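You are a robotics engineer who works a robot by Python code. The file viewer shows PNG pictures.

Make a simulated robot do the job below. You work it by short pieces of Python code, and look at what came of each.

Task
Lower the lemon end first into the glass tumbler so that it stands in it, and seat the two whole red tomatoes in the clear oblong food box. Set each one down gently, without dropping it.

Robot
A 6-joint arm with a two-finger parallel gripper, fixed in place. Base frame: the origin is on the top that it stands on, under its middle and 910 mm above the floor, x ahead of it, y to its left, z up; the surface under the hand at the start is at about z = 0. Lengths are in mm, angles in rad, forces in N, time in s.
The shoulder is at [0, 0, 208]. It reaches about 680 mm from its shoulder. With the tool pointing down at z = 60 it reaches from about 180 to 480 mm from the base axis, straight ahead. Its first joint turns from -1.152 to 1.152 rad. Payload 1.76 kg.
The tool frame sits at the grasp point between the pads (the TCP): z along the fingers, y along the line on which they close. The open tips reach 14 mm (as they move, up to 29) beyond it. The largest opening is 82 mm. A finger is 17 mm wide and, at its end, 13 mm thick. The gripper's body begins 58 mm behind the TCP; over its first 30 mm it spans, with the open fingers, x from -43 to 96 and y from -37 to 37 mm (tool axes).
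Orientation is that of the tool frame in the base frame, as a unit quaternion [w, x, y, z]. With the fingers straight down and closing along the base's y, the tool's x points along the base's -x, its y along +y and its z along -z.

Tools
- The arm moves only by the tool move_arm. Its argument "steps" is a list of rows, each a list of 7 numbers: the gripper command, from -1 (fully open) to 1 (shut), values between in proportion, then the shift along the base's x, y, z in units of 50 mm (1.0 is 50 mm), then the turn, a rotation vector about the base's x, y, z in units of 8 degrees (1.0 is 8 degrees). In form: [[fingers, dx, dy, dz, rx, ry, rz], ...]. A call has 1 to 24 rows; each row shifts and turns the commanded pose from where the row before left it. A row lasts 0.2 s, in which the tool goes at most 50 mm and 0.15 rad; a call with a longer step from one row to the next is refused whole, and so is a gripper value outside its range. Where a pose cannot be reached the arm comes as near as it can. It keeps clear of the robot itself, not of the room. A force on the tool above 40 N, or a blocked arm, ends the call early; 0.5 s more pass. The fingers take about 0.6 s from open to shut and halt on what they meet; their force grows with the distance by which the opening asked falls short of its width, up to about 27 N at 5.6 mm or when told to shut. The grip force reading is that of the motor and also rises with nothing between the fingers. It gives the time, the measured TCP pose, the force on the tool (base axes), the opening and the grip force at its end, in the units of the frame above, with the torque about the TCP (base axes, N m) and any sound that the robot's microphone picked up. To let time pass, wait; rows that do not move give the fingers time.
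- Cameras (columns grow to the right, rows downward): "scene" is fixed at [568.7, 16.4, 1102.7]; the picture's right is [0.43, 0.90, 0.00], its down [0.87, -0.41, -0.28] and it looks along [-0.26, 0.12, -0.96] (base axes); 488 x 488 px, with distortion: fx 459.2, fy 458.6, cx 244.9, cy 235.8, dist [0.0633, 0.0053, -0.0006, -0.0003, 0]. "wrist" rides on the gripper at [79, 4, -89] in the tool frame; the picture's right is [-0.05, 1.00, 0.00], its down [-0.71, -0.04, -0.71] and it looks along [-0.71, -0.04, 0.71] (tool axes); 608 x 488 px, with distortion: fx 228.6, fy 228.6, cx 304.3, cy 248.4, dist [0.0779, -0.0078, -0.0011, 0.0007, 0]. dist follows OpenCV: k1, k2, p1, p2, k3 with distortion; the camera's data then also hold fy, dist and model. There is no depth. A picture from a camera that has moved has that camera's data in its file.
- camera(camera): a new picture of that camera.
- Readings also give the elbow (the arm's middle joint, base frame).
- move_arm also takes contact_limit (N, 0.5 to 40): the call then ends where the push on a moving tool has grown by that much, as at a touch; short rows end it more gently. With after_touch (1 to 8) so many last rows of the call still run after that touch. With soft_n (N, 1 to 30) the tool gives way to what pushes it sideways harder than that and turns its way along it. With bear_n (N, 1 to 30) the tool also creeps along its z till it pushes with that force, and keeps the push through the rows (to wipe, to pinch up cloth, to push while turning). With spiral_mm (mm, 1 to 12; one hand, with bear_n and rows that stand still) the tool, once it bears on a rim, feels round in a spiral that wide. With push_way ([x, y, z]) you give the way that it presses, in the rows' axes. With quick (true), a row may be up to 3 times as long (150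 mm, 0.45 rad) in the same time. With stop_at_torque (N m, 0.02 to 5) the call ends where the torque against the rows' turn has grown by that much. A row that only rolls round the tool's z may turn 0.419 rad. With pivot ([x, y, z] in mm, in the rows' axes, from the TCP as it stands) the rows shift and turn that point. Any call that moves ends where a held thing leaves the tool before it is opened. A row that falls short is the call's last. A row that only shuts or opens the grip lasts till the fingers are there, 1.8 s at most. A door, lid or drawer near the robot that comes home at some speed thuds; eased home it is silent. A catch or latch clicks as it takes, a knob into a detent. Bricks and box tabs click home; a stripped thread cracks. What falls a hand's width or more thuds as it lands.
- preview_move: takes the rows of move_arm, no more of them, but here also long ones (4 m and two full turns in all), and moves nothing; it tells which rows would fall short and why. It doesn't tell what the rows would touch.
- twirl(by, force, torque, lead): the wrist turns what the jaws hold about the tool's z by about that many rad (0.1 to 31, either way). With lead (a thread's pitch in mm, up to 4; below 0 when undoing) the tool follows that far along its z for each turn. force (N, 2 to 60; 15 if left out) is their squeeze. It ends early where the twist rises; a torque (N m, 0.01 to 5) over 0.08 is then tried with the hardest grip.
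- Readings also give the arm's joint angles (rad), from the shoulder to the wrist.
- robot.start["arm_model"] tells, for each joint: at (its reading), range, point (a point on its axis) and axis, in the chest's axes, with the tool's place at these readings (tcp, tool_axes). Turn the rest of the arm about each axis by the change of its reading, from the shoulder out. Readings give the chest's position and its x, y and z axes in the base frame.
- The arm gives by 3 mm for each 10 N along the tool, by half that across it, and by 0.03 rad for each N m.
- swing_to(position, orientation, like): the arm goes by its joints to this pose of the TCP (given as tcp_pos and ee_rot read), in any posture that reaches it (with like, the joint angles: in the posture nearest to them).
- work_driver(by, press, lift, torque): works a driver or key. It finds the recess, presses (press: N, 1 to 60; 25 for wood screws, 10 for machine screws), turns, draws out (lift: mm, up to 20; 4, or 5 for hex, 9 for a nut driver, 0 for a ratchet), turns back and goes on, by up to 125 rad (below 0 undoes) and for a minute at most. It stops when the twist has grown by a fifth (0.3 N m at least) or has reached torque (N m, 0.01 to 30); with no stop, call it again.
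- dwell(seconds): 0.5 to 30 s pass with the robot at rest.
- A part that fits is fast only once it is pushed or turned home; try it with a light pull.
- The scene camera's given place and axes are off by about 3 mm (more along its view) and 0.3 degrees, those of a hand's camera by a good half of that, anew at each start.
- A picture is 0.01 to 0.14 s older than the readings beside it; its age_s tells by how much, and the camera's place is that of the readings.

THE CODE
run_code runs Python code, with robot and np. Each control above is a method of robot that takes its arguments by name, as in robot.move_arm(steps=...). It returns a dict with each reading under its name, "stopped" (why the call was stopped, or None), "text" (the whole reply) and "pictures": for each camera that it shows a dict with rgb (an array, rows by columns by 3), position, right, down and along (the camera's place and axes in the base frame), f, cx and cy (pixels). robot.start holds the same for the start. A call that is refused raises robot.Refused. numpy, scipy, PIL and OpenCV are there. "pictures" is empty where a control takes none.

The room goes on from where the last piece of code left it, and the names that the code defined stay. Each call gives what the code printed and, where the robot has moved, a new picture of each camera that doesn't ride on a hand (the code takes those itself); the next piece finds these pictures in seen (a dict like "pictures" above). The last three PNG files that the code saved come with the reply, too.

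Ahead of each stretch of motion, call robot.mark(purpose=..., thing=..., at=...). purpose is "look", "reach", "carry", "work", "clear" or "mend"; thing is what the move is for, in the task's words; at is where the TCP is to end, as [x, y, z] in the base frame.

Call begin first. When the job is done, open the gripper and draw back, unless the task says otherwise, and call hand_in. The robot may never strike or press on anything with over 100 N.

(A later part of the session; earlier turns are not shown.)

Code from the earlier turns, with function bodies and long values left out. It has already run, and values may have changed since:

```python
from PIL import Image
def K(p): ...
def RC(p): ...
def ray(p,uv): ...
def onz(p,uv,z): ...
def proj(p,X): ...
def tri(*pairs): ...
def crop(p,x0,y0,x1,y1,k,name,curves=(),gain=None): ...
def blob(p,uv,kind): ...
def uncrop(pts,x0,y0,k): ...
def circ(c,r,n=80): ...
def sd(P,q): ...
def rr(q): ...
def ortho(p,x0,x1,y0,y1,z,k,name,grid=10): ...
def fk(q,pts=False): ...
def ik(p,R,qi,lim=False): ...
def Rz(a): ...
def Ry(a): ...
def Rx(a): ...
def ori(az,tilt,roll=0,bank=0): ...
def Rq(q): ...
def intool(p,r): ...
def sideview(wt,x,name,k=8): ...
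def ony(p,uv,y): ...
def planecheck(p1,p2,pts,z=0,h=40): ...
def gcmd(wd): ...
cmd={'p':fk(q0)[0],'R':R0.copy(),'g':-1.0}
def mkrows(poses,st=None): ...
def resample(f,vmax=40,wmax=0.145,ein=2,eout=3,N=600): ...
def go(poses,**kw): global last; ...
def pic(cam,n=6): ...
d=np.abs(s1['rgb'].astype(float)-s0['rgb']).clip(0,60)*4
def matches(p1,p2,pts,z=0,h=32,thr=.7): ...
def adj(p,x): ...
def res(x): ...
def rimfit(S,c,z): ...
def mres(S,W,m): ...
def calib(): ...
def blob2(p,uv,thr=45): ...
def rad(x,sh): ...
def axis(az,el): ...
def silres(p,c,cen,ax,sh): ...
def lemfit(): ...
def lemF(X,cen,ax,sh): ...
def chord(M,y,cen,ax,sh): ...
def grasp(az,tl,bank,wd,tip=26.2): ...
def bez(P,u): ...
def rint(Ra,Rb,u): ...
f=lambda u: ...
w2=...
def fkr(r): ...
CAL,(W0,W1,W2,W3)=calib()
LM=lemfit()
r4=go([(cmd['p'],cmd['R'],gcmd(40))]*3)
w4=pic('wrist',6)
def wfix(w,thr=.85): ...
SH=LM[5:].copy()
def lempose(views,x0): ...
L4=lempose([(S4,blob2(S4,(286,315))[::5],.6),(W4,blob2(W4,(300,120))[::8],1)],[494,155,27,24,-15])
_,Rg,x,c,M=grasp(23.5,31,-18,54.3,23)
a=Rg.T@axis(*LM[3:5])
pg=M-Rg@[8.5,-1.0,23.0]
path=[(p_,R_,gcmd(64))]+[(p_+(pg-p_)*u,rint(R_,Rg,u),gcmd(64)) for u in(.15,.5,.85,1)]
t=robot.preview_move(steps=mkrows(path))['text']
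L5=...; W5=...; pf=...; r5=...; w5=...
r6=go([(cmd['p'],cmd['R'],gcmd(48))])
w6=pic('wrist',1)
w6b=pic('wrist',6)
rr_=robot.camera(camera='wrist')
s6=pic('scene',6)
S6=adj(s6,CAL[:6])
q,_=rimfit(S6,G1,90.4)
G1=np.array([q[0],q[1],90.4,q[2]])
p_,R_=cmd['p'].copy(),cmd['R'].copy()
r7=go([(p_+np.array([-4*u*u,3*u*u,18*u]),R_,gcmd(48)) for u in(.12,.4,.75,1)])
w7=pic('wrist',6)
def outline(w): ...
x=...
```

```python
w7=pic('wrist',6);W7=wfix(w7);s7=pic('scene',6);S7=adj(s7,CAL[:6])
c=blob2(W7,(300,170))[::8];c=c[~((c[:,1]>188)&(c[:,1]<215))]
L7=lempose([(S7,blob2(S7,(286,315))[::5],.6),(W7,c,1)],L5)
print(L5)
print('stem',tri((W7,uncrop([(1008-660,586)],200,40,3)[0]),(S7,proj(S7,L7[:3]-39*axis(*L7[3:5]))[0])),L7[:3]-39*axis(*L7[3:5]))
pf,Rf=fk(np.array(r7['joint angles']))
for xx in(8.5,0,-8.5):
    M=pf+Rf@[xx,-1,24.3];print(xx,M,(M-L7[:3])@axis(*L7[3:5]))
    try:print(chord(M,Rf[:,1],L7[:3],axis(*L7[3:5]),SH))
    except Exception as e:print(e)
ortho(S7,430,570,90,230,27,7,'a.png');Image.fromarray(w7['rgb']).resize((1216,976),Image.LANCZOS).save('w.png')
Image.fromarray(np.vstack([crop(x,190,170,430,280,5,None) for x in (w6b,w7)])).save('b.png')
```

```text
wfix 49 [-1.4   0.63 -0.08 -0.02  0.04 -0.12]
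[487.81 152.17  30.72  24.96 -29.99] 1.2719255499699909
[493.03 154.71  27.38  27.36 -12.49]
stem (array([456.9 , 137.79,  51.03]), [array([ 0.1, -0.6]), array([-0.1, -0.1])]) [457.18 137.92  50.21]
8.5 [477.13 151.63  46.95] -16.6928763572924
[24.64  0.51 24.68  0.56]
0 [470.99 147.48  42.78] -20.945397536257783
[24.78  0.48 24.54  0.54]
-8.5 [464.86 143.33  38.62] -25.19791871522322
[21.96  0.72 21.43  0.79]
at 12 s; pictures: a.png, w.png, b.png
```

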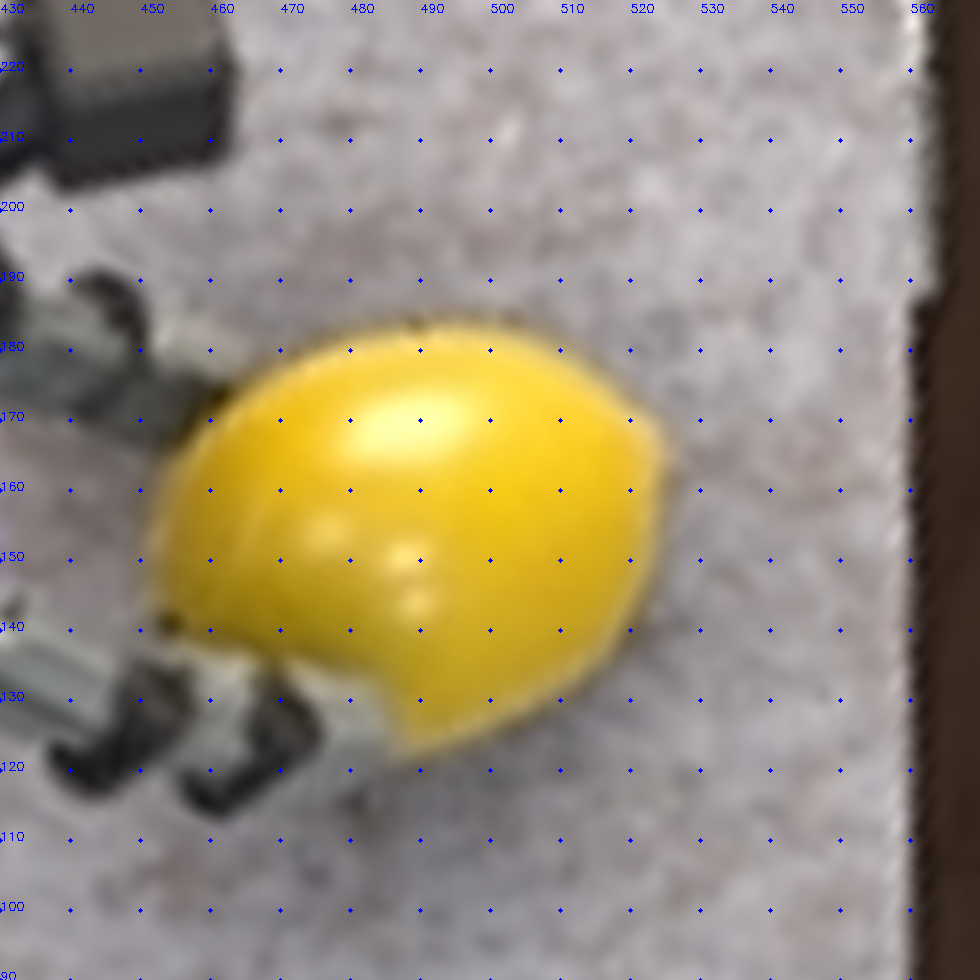

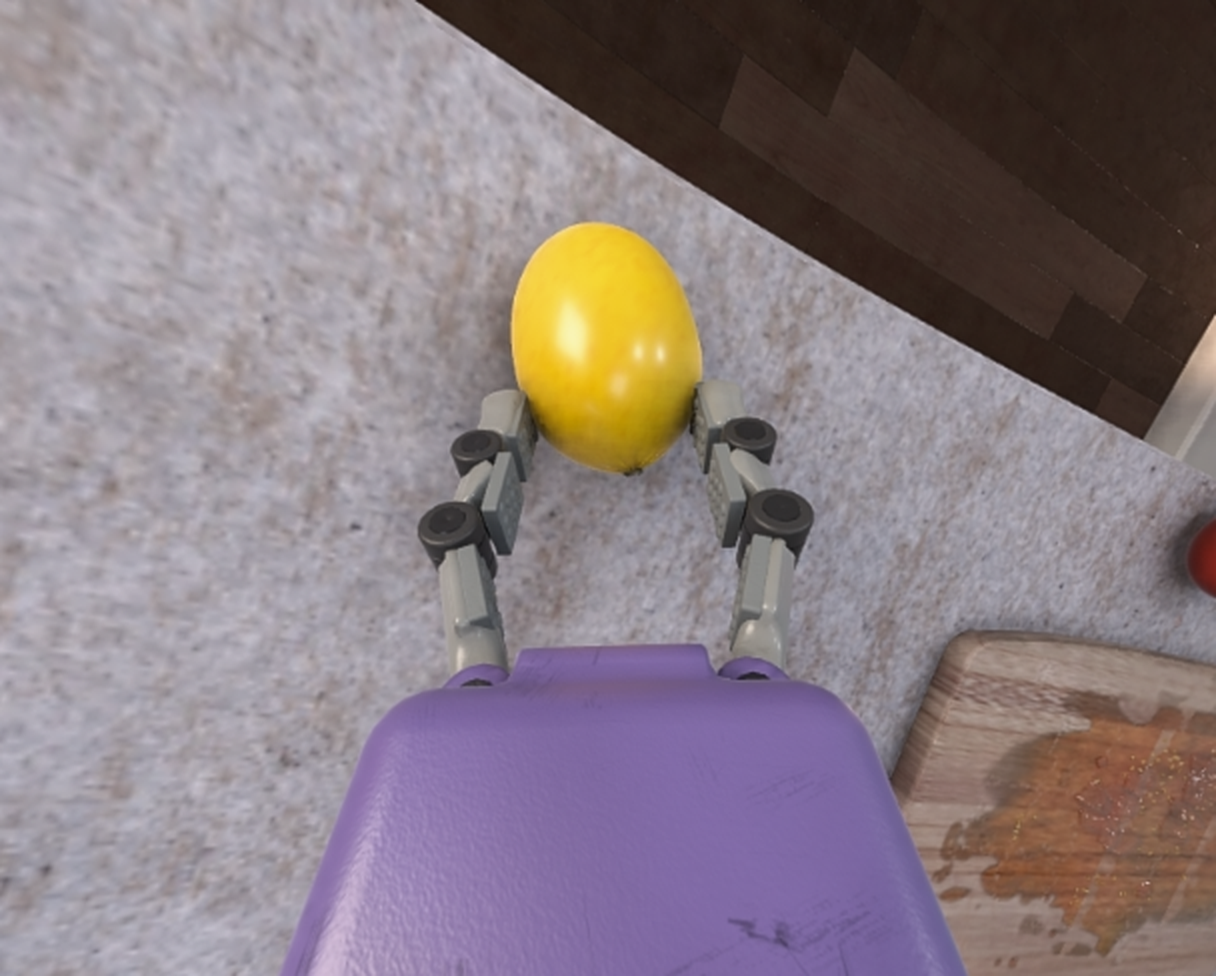

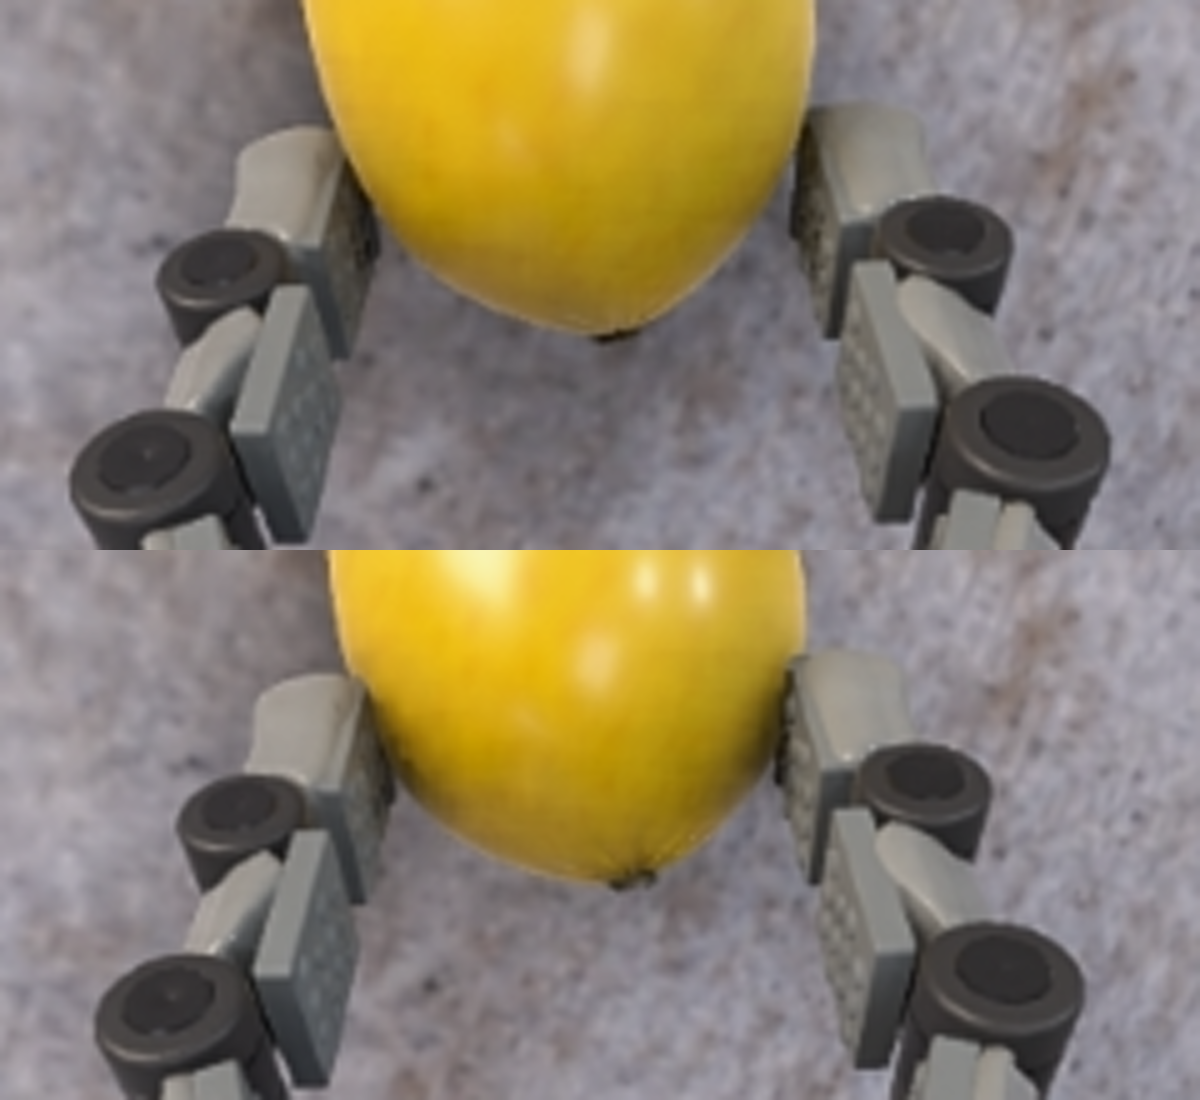

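```python
WT=intool(W5,fkr(r5))
def wtool(w):
    o=dict(WT);o['rgb']=w['rgb'];return o
def side2(w,x=8.5,k=12,box=(-50,50,-10,40)):
    o=wtool(w);M=np.array([[0,1,0],[0,0,1],[1,0,0]])
    for kk in('position','right','down','along'):o[kk]=M@o[kk]
    return ortho(o,*box,x,k,None,5)
Image.fromarray(np.vstack([side2(w5),side2(w6b)])).save('a.png')
Image.fromarray(np.vstack([side2(w7),side2(w4)])).save('b.png')
W6=wfix(w6b);c=blob2(W6,(300,170))[::8];c=c[~((c[:,1]>186)&(c[:,1]<218))]
L6=lempose([(S6,blob2(S6,(286,315))[::5],.6),(W6,c,1)],L5)
pf,Rf=fk(np.array(r6['joint angles']));M=pf+Rf@[8.5,-1,23.8];print((M-L6[:3])@axis(*L6[3:5]),chord(M,Rf[:,1],L6[:3],axis(*L6[3:5]),SH))
crop(w2,200,190,265,255,16,'c.png');
```

```text
wfix 39 [-0.75  0.24  0.73  0.03  0.13 -0.13]
[493.43 154.91  25.38  27.43  -9.08] 0.5603331846130382
-15.014978437619757 [26.06  0.24 28.03  0.3 ]
at 12 s; pictures: a.png, b.png, c.png
```

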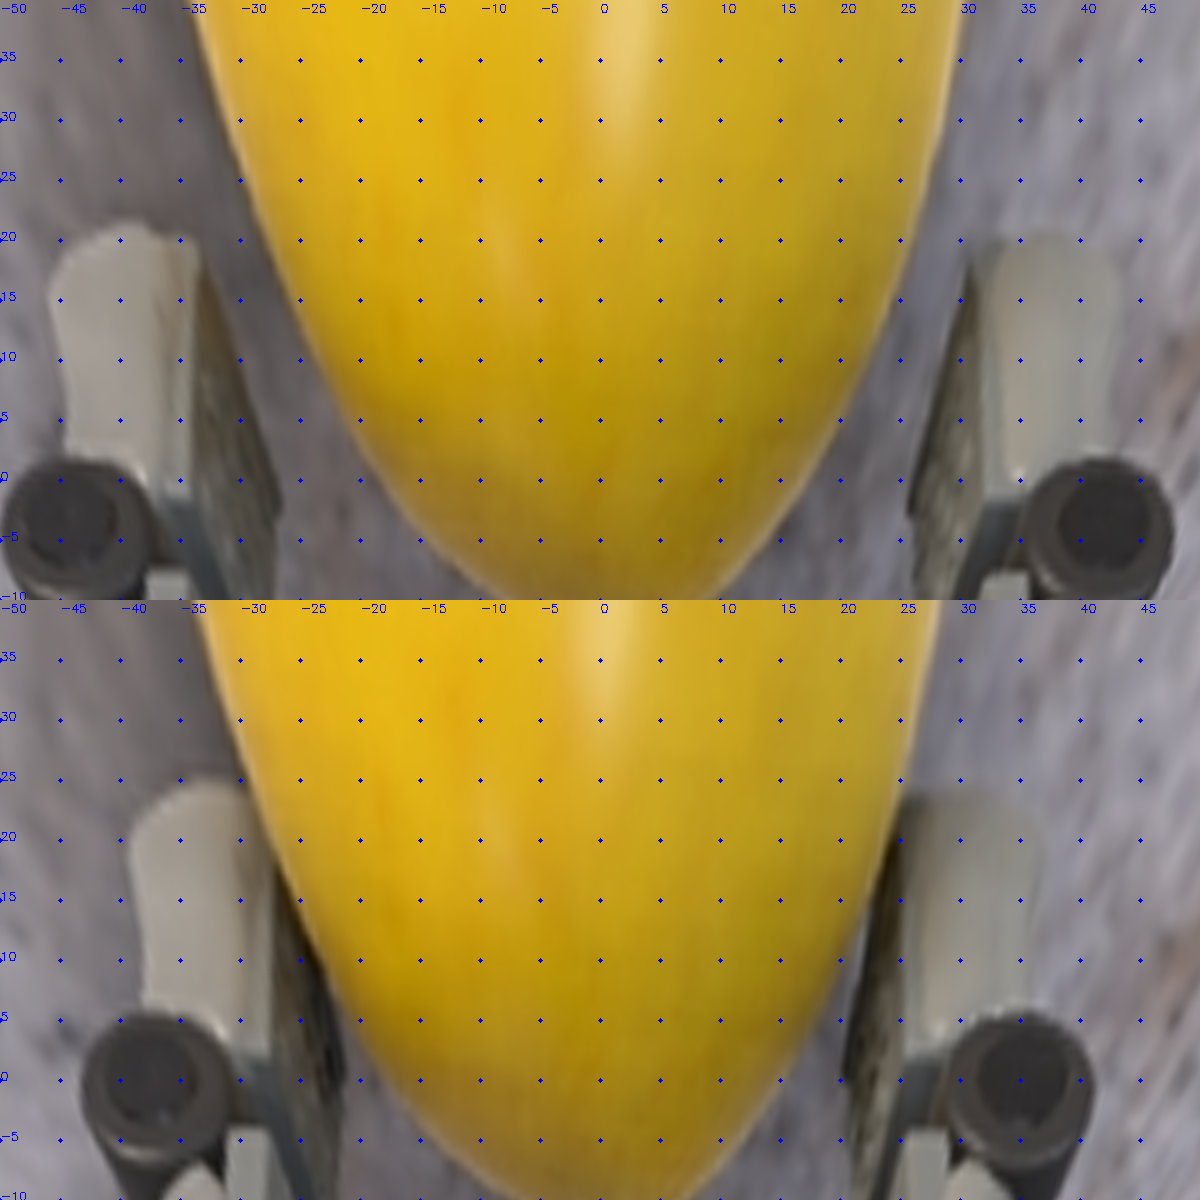

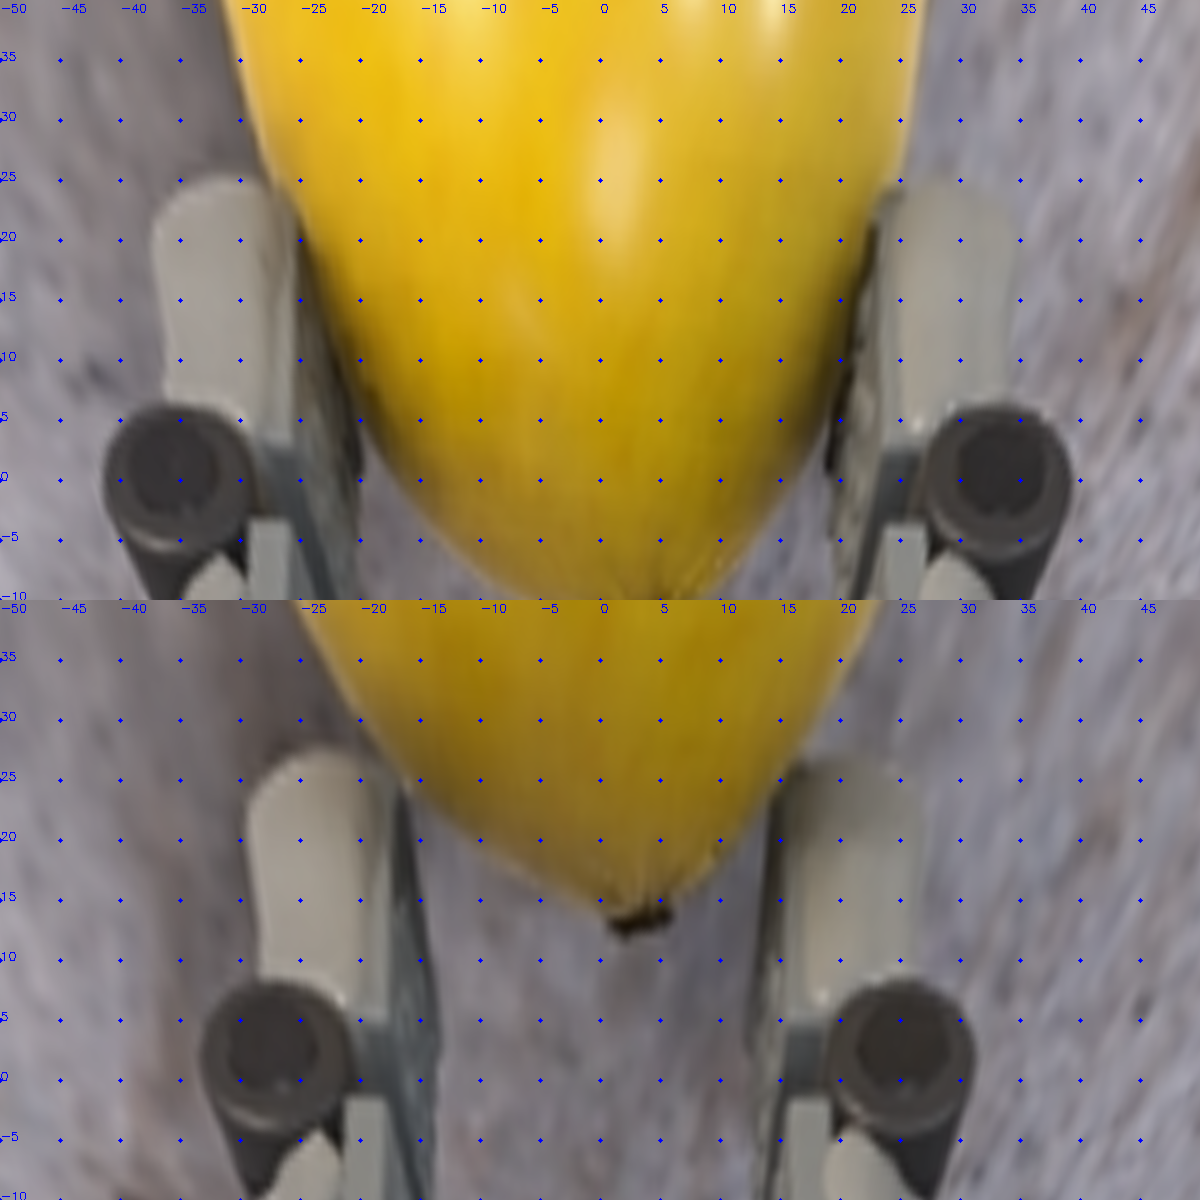

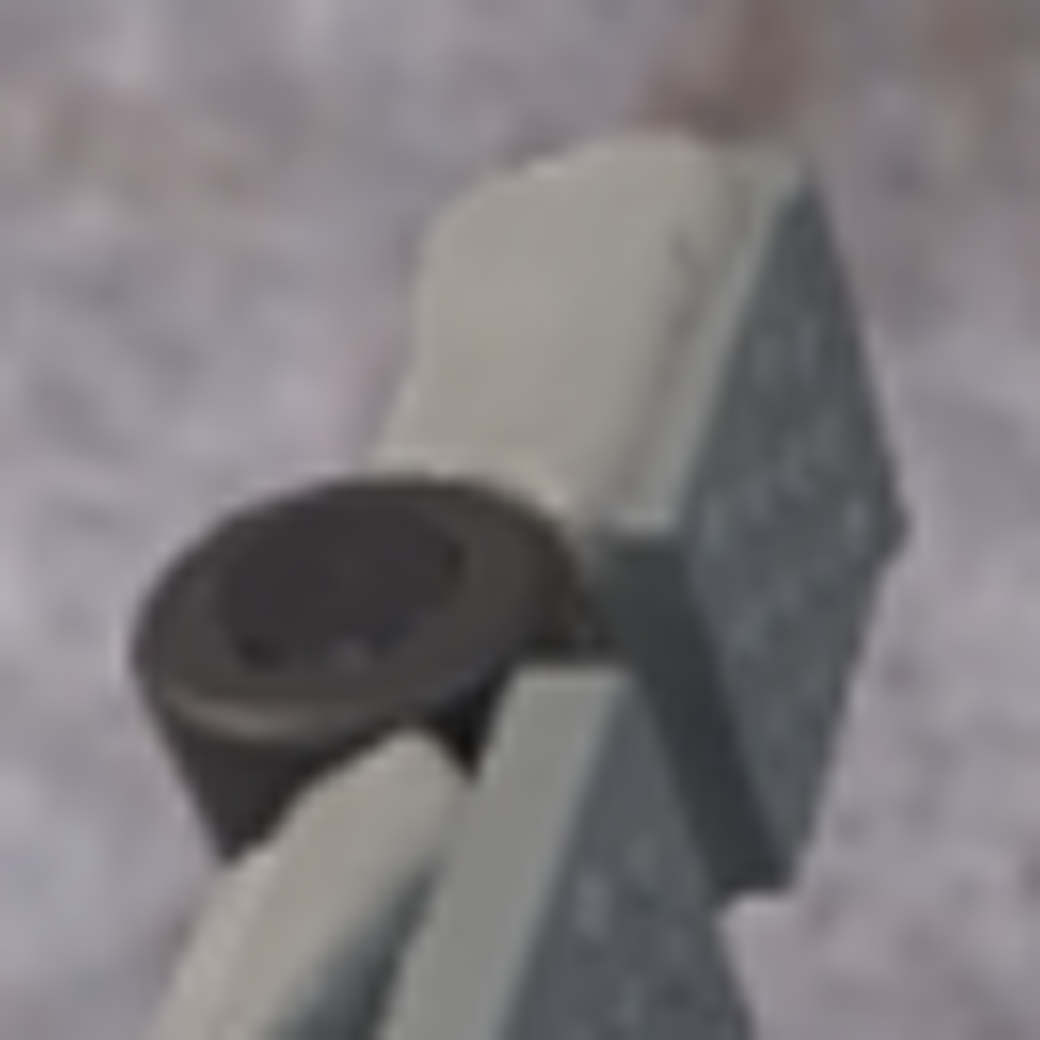

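```python
pf,Rf=fk(np.array(r7['joint angles']));cmd['p']=(pf+np.array(r7['tcp_pos']))/2
robot.mark(purpose='mend',thing='lemon',at=[453,141,44])
r8=go([(cmd['p'],cmd['R'],gcmd(65))]*2)
def lemnow(x0,uvw=(300,180)):
    w=pic('wrist',6);W=wfix(w);s=pic('scene',6);S=adj(s,CAL[:6])
    cs_=blob2(S,proj(S,x0[:3])[0]+[2,2])[::5];P=onz(S,cs_,27);cs_=cs_[P[:,0]>np.percentile(P[:,0],50)]
    L=lempose([(S,cs_,.6),(W,blob2(W,uvw)[::8],1)],x0)
    Image.fromarray(w['rgb']).resize((1216,976),Image.LANCZOS).save('w.png');ortho(S,420,560,80,220,27,6,'a.png')
    return L,W,S
L8,W8,S8=lemnow(np.array([480,149,27.3,25,-12.5]))
```

```text
time_s: 13.1
tcp_pos: [456.8, 147.3, 63.0]
ee_rot: [0.095, 0.923, 0.234, 0.29]
contact_force: [0.6, -0.2, -0.3]
mean force: [-0.05, -0.25, 0.1]
moment: [-0.02, 0.03, 0.01]
grip_width: 64.7
gripper_force: 0.0
joint angles: [-0.464, 0.733, 0.0, 1.541, 0.312, 0.302, 2.927]
elbow: [156.3, 76.0, 363.5]
joints allow a turn about the tool's z of: [0.0, -5.934]
chest position: [0.4, 0.3, 207.4]
chest axes: [[1.0, 0.0, 0.0], [0.0, 1.0, 0.0], [0.0, 0.0, 1.0]]
cmd [457.05 147.42  62.94] fk [457.31 147.53  62.89] rot err [0. 0. 0.]
wfix 44 [-1.34  0.53 -0.15 -0.02  0.04 -0.12]
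[477.64 152.49  27.91  24.96 -13.16] 0.23341339271600905
at 13 s; pictures: scene, w.png, a.png
```

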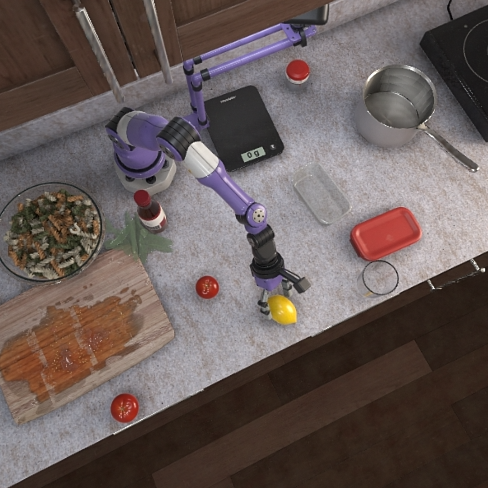

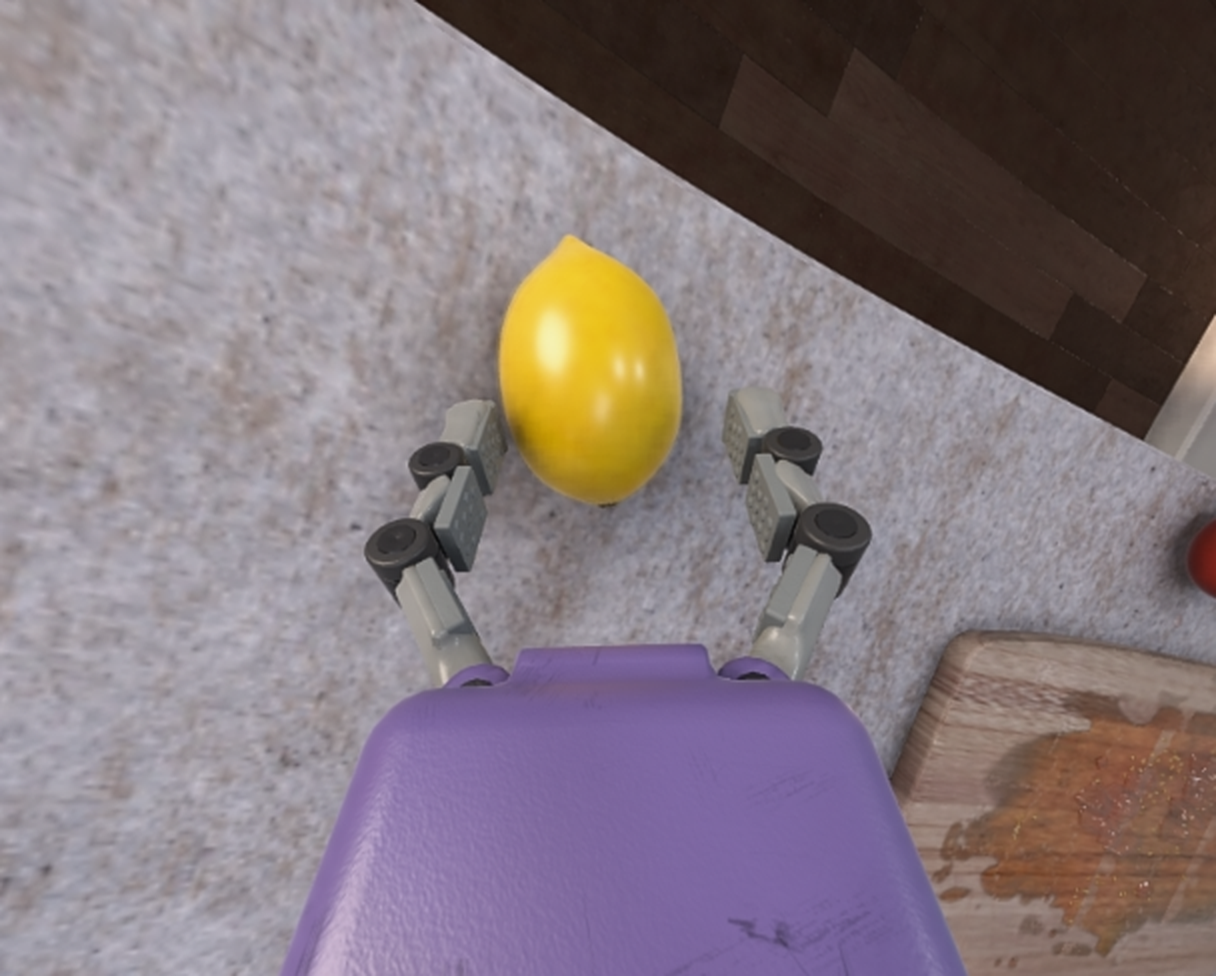

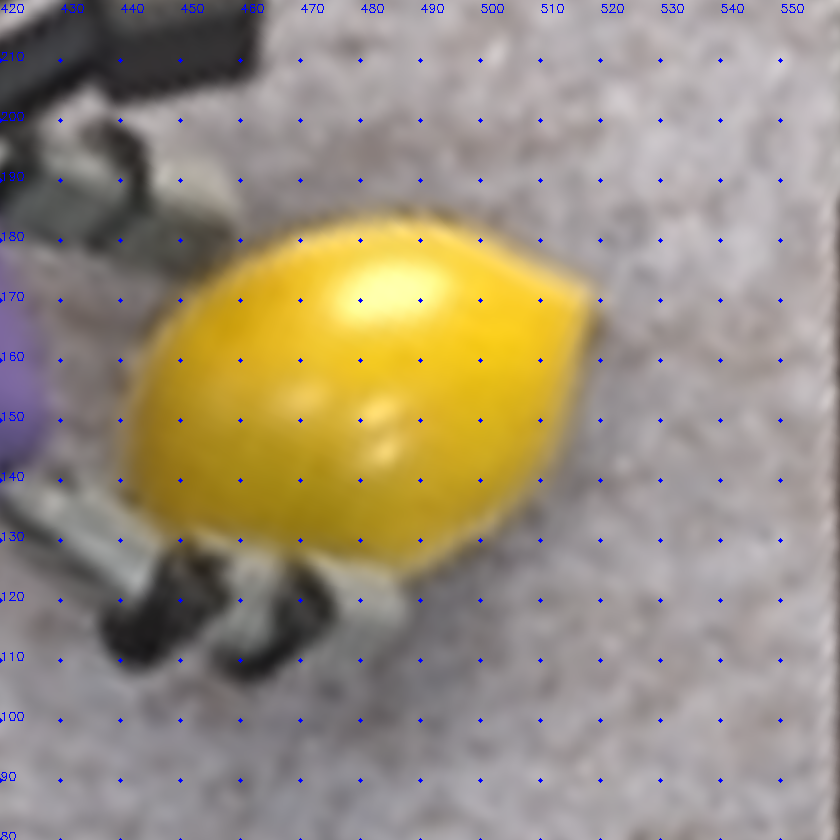

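```python
LM[:5]=L8;LM[2]=27.5;LM[4]=-12.6
_,Rg,x,c,M=grasp(23,31,-19,56.15,23);a=Rg.T@axis(*LM[3:5])
pg=M-Rg@[8.5,-1.3,23.4]+[0,0,.4]
print(pg,x,c,np.degrees([np.arctan2(a[0],a[2]),np.arcsin(a[1])]),ik(pg,Rg,[-.3,.8,0,1.4,0,-.5,3])[0],min((pg+Rg@[xx,yy,23])[2] for xx in(-8.5,8.5) for yy in(-45,45)))
p_,R_=cmd['p'].copy(),cmd['R'].copy();d=pg-p_;lat=Rg[:,1]*(d@Rg[:,1])
path=[(p_+lat*v+(d-lat)*u,rint(R_,Rg,u),gcmd(65)) for u,v in((.12,.4),(.45,.85),(.82,1),(1,1))]
for p,R,g in [(p_,R_,0)]+path: print([round(min(lemF(p+R@[xx,yy,20.5],LM[:3],axis(*LM[3:5]),SH) for xx in(-8.5,0,8.5)),1) for yy in(-34,31.5)])
t=robot.preview_move(steps=mkrows(path))['text'];print(t)
if t.startswith('every'):
    robot.mark(purpose='mend',thing='lemon',at=pg.tolist())
    r9=go(path)
    L9,W9,S9=lemnow(L8,(302,165))
    pf,Rf=fk(np.array(r9['joint angles']));M=pf+Rf@[8.5,-1.3,23.4];ax=axis(*L9[3:5]);print((M-L9[:3])@ax,(M-L9[:3])-((M-L9[:3])@ax)*ax,chord(M,Rf[:,1],L9[:3],ax,SH))
```

```text
Traceback (most recent call last):
  File "code26", line 2, in <module>
    _,Rg,x,c,M=grasp(23,31,-19,56.15,23);a=Rg.T@axis(*LM[3:5])
               ~~~~~^^^^^^^^^^^^^^^^^^^^
  File "code12", line 15, in grasp
    x=brentq(lambda x:chord(cen+x*ax,y,cen,ax,sh)[[0,2]].sum()-wd,-30,-10)
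ValueError: f(a) and f(b) must have different signs
at 13 s; pictures: none, as the robot has not moved
```

```python
def graspx(az,tl,bank,x):
    cen,ax,sh=LM[:3],axis(*LM[3:5]),LM[5:]
    R=ori(az,tl,180,bank);y=R[:,1]
    c=chord(cen+x*ax,y,cen,ax,sh);return R,c,cen+x*ax+y*(c[0]-c[2])/2
Rg,c,M=graspx(23,31,-19,-9);a=Rg.T@axis(*LM[3:5])
pg=M-Rg@[8.5,-1.3,23.2]+[0,0,.4]
print(pg,c,np.degrees([np.arctan2(a[0],a[2]),np.arcsin(a[1])]),ik(pg,Rg,[-.3,.8,0,1.4,0,-.5,3])[0],min((pg+Rg@[xx,yy,23])[2] for xx in(-8.5,8.5) for yy in(-45,45)))
p_,R_=cmd['p'].copy(),cmd['R'].copy();d=pg-p_;lat=Rg[:,1]*(d@Rg[:,1])
path=[(p_+lat*v+(d-lat)*u,rint(R_,Rg,u),gcmd(65)) for u,v in((.12,.4),(.45,.85),(.82,1),(1,1))]
cl=[[round(min(lemF(p+R@[xx,yy,20.5],LM[:3],axis(*LM[3:5]),SH) for xx in(-8.5,0,8.5)),1) for yy in(-34,31.5)] for p,R,g in path];print(np.array(cl))
t=robot.preview_move(steps=mkrows(path))['text'];print(t)
if t.startswith('every') and np.min(cl)>1:
    robot.mark(purpose='mend',thing='lemon',at=pg.tolist())
    r9=go(path)
    L9,W9,S9=lemnow(L8,(302,165))
    pf,Rf=fk(np.array(r9['joint angles']));M=pf+Rf@[8.5,-1.3,23.2];ax=axis(*L9[3:5]);print((M-L9[:3])@ax,(M-L9[:3])-((M-L9[:3])@ax)*ax,chord(M,Rf[:,1],L9[:3],ax,SH))
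```

```text
[450.36 145.06  44.85] [27.84  0.07 28.49  0.16] [47.67 -5.89] [-0.48  0.76  0.    1.59  0.33  0.24  2.95] 7.414431337649262
[[ 4.7 11.2]
 [ 5.6  7.3]
 [ 5.1  5.4]
 [ 4.8  5.1]]
every row is in reach
time_s: 14.7
tcp_pos: [450.0, 144.9, 46.0]
ee_rot: [0.102, 0.923, 0.233, 0.29]
contact_force: [0.1, 0.6, 0.2]
moment: [-0.02, 0.03, -0.01]
grip_width: 64.7
gripper_force: 0.1
joint angles: [-0.476, 0.759, 0.0, 1.587, 0.33, 0.237, 2.955]
elbow: [157.9, 78.3, 359.2]
joints allow a turn about the tool's z of: [0.0, -5.934]
chest position: [0.4, 0.3, 207.4]
chest axes: [[1.0, 0.0, 0.0], [0.0, 1.0, 0.0], [0.0, 0.0, 1.0]]
cmd [450.36 145.06  44.85] fk [450.3  144.54  44.82] rot err [0.13 0.05 0.06]
wfix 35 [-0.62 -0.58  0.15 -0.04  0.04 -0.11]
[477.68 152.48  27.43  25.15 -12.5 ] 0.17926245336283295
-9.365869751132637 [ 0.09 -0.05  0.26] [27.61  0.08 28.64  0.17]
at 15 s; pictures: scene, w.png, a.png
```

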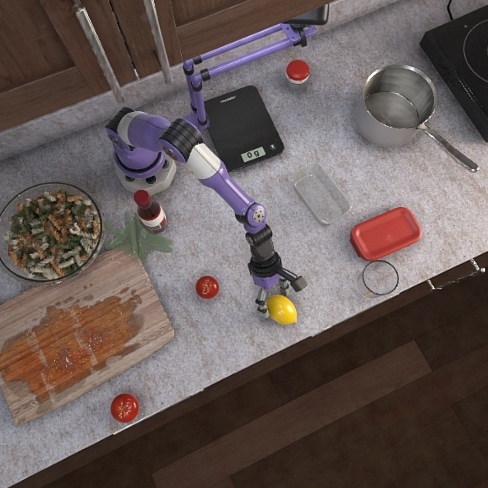

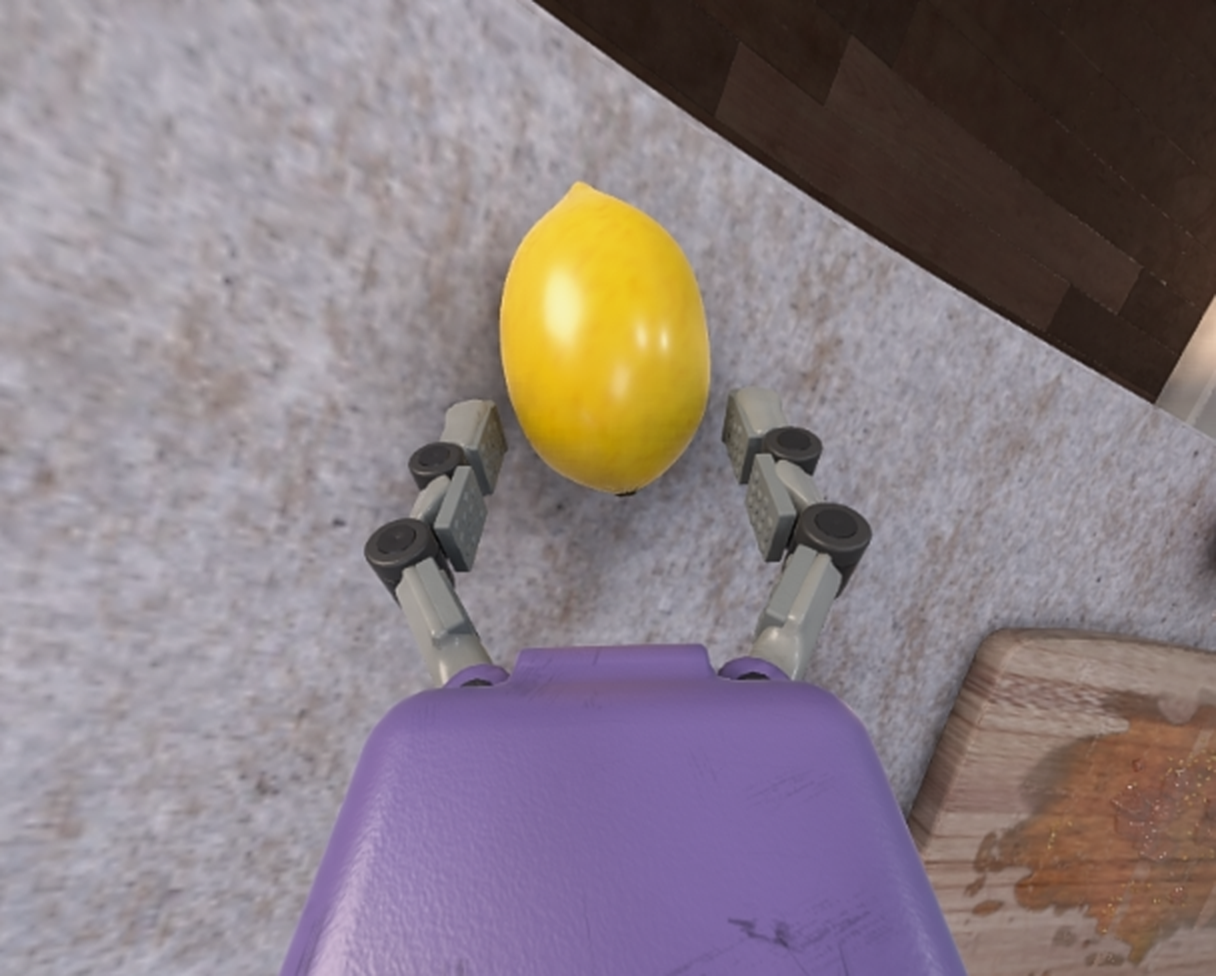

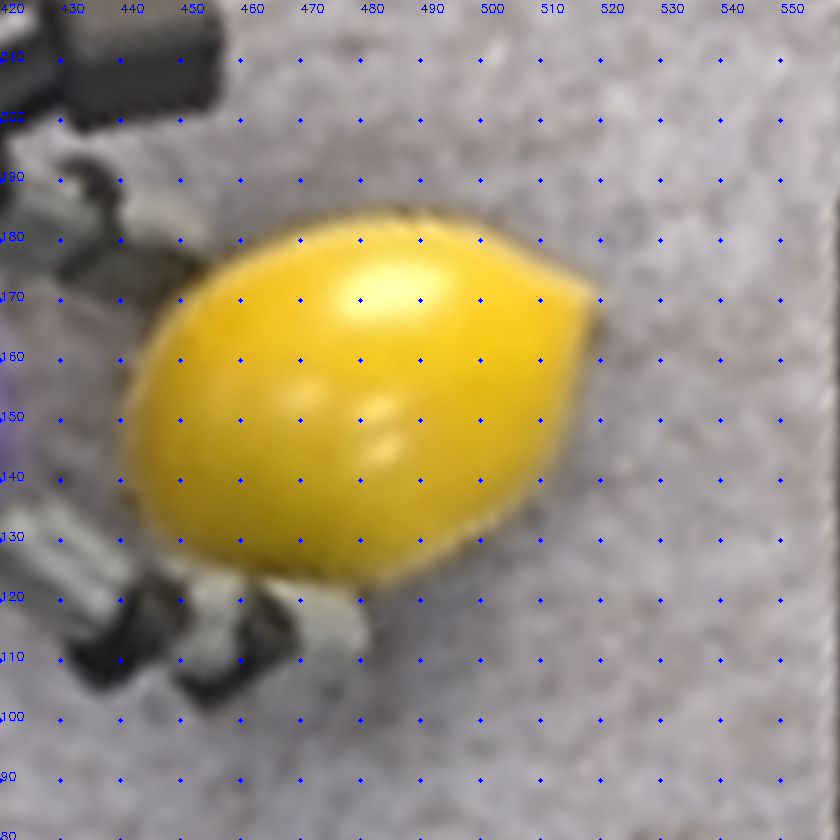

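```python
GW=gcmd(46)
r10=go([(cmd['p'],cmd['R'],GW)]*2)
w10=pic('wrist',3);print(outline(W9)[1],outline(w10)[1])
if not r10['stopped'] and r10['grip_width']>49.5 and abs(outline(w10)[1][2]-outline(W9)[1][2])<6:
    robot.mark(purpose='carry',thing='lemon',at=[501,368,112])
    p_,R_=cmd['p'].copy(),cmd['R'].copy()
    r11=go([(p_+np.array([-2*u*u,2*u*u,15*u]),R_,GW) for u in(.12,.4,.75,1)])
    w11=pic('wrist',3);print(outline(w11)[1])
    Image.fromarray(np.hstack([crop(x,200,40,420,290,3,None) for x in (w10,w11)])).save('w.png')
```

```text
time_s: 16.3
tcp_pos: [449.9, 144.9, 46.4]
ee_rot: [0.103, 0.922, 0.232, 0.292]
contact_force: [-0.2, 0.1, 2.4]
mean force: [-0.15, -0.24, 1.78]
moment: [-0.01, -0.08, 0.0]
grip_width: 50.7
gripper_force: 16.0
joint angles: [-0.48, 0.757, 0.0, 1.592, 0.335, 0.23, 2.958]
elbow: [158.0, 81.7, 356.3]
joints allow a turn about the tool's z of: [0.0, -5.934]
chest position: [0.4, 0.3, 207.4]
chest axes: [[1.0, 0.0, 0.0], [0.0, 1.0, 0.0], [0.0, 0.0, 1.0]]
cmd [450.36 145.06  44.85] fk [449.96 145.06  45.32] rot err [ 0.1  -0.23 -0.03]
[249.38 354.38  90.62 246.12] [252.12 352.88  89.88 244.88]
time_s: 17.6
tcp_pos: [448.1, 146.5, 59.8]
ee_rot: [0.103, 0.922, 0.232, 0.292]
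contact_force: [-0.2, -0.2, -1.7]
moment: [-0.01, 0.0, -0.02]
grip_width: 50.7
gripper_force: 17.0
joint angles: [-0.487, 0.719, 0.0, 1.59, 0.342, 0.272, 2.948]
elbow: [151.6, 80.5, 364.2]
joints allow a turn about the tool's z of: [0.0, -5.934]
chest position: [0.4, 0.3, 207.4]
chest axes: [[1.0, 0.0, 0.0], [0.0, 1.0, 0.0], [0.0, 0.0, 1.0]]
cmd [448.36 147.06  59.85] fk [448.72 147.06  59.54] rot err [ 0.1  -0.23 -0.03]
[252.12 353.12  89.88 244.62]
at 18 s; pictures: scene, w.png
```

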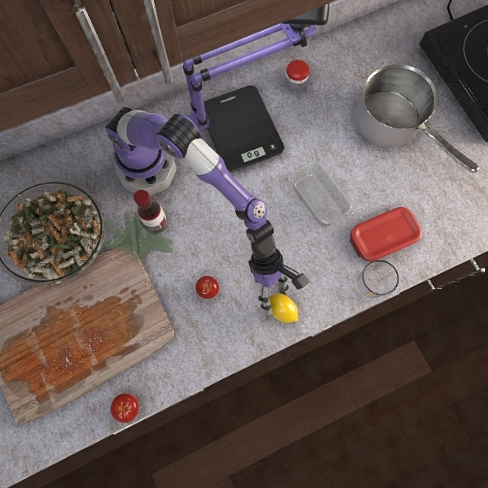

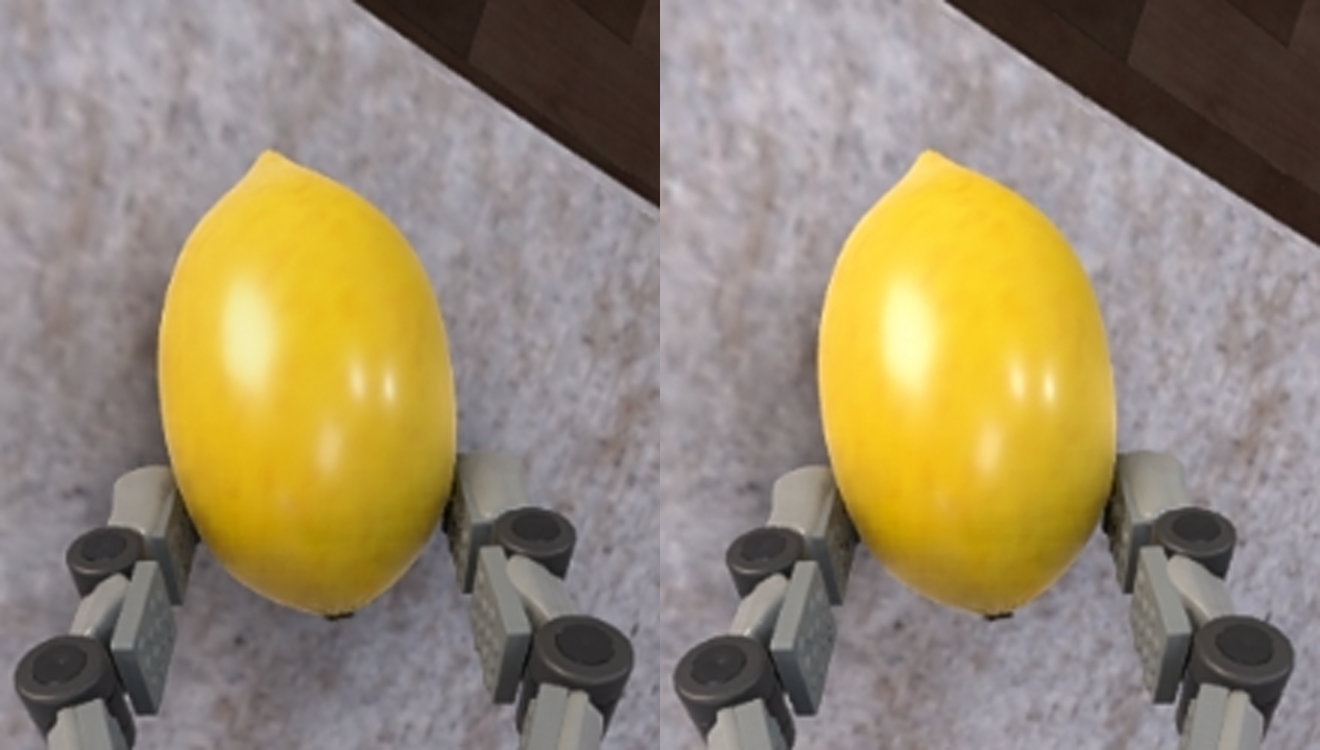

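```python
pf,Rf=fk(np.array(r9['joint angles']))
cT=Rf.T@(L9[:3]-pf);aT=Rf.T@axis(*L9[3:5]);cT=cT+.5*aT;print(cT,aT)
MT=np.array([8.5,-1.3,24.])
def fingerpts(wd,model):
    P=[]
    for sg in(-1,1):
        for z in np.arange(0,24.6,1.):
            for x in np.linspace(-8.5,8.5,9):
                if model=='box': th=13
                else:
                    dz=max(0,z-18.5);dx=max(0,abs(x)-5.5)
                    th=6+np.sqrt(max(6.2**2-dz**2,0))-(3-np.sqrt(9-dx**2))
                if z<3: th=15
                for t in np.linspace(0,th,5): P.append([x,-1.3+sg*(wd/2+t),z])
    return np.array(P)
e1=np.cross(aT,[0,1,0]);e1/=np.linalg.norm(e1);e2=np.cross(aT,e1)
LP=np.array([cT+x*aT+float(rad(np.array(x),SH))*(np.cos(t)*e1+np.sin(t)*e2) for x in np.arange(-20,46.5,3.) for t in np.linspace(0,6.28,36)])
def gclear(X):
    r=np.linalg.norm(X[:,:2],axis=1);ri=37.3-(90.4-np.minimum(X[:,2],90.4))*.07
    a=ri-r;b=X[:,2]-90.4
    return np.where((a>0)&(b>0),np.hypot(a,b),np.maximum(a,b)).min()
for model in('box','round'):
  FP=fingerpts(50.7,model)
  for bank in(0,4,7,10,13,16):
    R=ori(0,48.5,0,bank);best=None
    A=(FP-MT)@R.T;Lq=(LP-MT)@R.T
    for dy in np.arange(0,10,.5):
        for z in np.arange(94,76,-.5):
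            if gclear(A+[0,dy,z])<0 or gclear(Lq+[0,dy,z])<0:break
        if best is None or z<best[1]:best=(dy,z)
    nip=R@(cT+46.3*aT-MT)+[0,best[0],best[1]+.5]
    print(model,bank,best,'nipple',nip,'axis',R@aT)
azG=np.degrees(np.arctan2(G1[1],G1[0]))
for az in(azG-10,azG-7,azG):
  for tl in(47,48.5,50,52):
    R=ori(az,tl,0,9);p=np.array([*G1[:2],87])+Rz(az)@[0,5,0]-R@MT
    print(round(az),tl,*ik(p,R,[-.5,.8,0,1.,0,0,0]),*ik(p+[0,0,72],R,[-.5,.8,0,1.,0,0,0]))
```

```text
[15.61 -2.5  29.94] [ 0.74 -0.11  0.67]
box 0 (np.float64(0.0), np.float64(90.0)) nipple [ 0.27 -6.1  35.2 ] axis [ 0.01 -0.11 -0.99]
box 4 (np.float64(2.0), np.float64(87.5)) nipple [ 0.27 -0.23 32.41] axis [ 0.01 -0.04 -1.  ]
box 7 (np.float64(3.5), np.float64(86.0)) nipple [ 0.27  4.18 30.87] axis [ 0.01  0.02 -1.  ]
box 10 (np.float64(5.5), np.float64(84.0)) nipple [ 0.27  9.1  28.98] axis [ 0.01  0.07 -1.  ]
box 13 (np.float64(6.0), np.float64(86.0)) nipple [ 0.27 12.5  31.25] axis [ 0.01  0.12 -0.99]
box 16 (np.float64(5.0), np.float64(89.5)) nipple [ 0.27 14.38 35.16] axis [ 0.01  0.17 -0.98]
round 0 (np.float64(0.0), np.float64(85.5)) nipple [ 0.27 -6.1  30.7 ] axis [ 0.01 -0.11 -0.99]
round 4 (np.float64(1.0), np.float64(84.5)) nipple [ 0.27 -1.23 29.41] axis [ 0.01 -0.04 -1.  ]
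round 7 (np.float64(2.5), np.float64(83.5)) nipple [ 0.27  3.18 28.37] axis [ 0.01  0.02 -1.  ]
round 10 (np.float64(4.0), np.float64(83.0)) nipple [ 0.27  7.6  27.98] axis [ 0.01  0.07 -1.  ]
round 13 (np.float64(4.5), np.float64(85.0)) nipple [ 0.27 11.   30.25] axis [ 0.01  0.12 -0.99]
round 16 (np.float64(4.5), np.float64(87.5)) nipple [ 0.27 13.88 33.16] axis [ 0.01  0.17 -0.98]
26 47 [-0.66  1.34  0.    0.32  0.05  0.65  0.22] 1.1754569086446253e-13 [-0.66  1.25  0.    0.21  0.06  0.83  0.21] 7.4383130227073
26 48.5 [-0.66  1.26  0.    0.49  0.06  0.54  0.22] 7.067516396784521e-13 [-0.66  1.26  0.    0.21  0.07  0.81  0.2 ] 3.901534981106308
26 50 [-0.66  1.21  0.    0.59  0.07  0.46  0.22] 9.109381318607245e-12 [-0.67  1.26  0.    0.21  0.09  0.79  0.19] 0.41077516312100804
26 52 [-0.67  1.17  0.    0.68  0.08  0.37  0.23] 5.956599810245887e-13 [-0.67  1.12  0.    0.5   0.09  0.61  0.2 ] 2.2311346091506568e-13
29 47 [-0.63  1.32  0.    0.35 -0.02  0.64  0.21] 2.0808241671372383e-12 [-0.63  1.25  0.    0.21 -0.02  0.83  0.22] 7.1232503712475195
29 48.5 [-0.64  1.25  0.    0.5  -0.01  0.53  0.21] 3.610678046018807e-13 [-0.64  1.26  0.    0.21 -0.01  0.81  0.21] 3.4759152067269286
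29 50 [-0.64  1.21  0.    0.6  -0.    0.45  0.2 ] 8.157184796488904e-13 [-0.64  1.23  0.    0.26 -0.    0.77  0.2 ] 3.0124801252074103e-13
29 52 [-0.64  1.17  0.    0.7   0.01  0.36  0.2 ] 2.2304421927418627e-13 [-0.64  1.11  0.    0.52  0.01  0.59  0.2 ] 3.7947640942675496e-11
36 47 [-0.58  1.39  0.    0.21 -0.2   0.7   0.2 ] 0.8728200929568177 [-0.58  1.25  0.    0.22 -0.21  0.81  0.23] 8.96535397594113
36 48.5 [-0.58  1.28  0.    0.44 -0.17  0.56  0.17] 1.6556552342335517e-13 [-0.58  1.25  0.    0.22 -0.21  0.8   0.23] 5.207249693546396
36 50 [-0.58  1.23  0.    0.56 -0.16  0.47  0.16] 2.48564176838028e-13 [-0.58  1.26  0.    0.21 -0.2   0.78  0.23] 1.4803095177677288
36 52 [-0.58  1.18  0.    0.67 -0.15  0.37  0.15] 3.713578573355167e-13 [-0.58  1.13  0.    0.48 -0.17  0.62  0.19] 3.481194027491685e-13
at 18 s; pictures: none, as the robot has not moved
```

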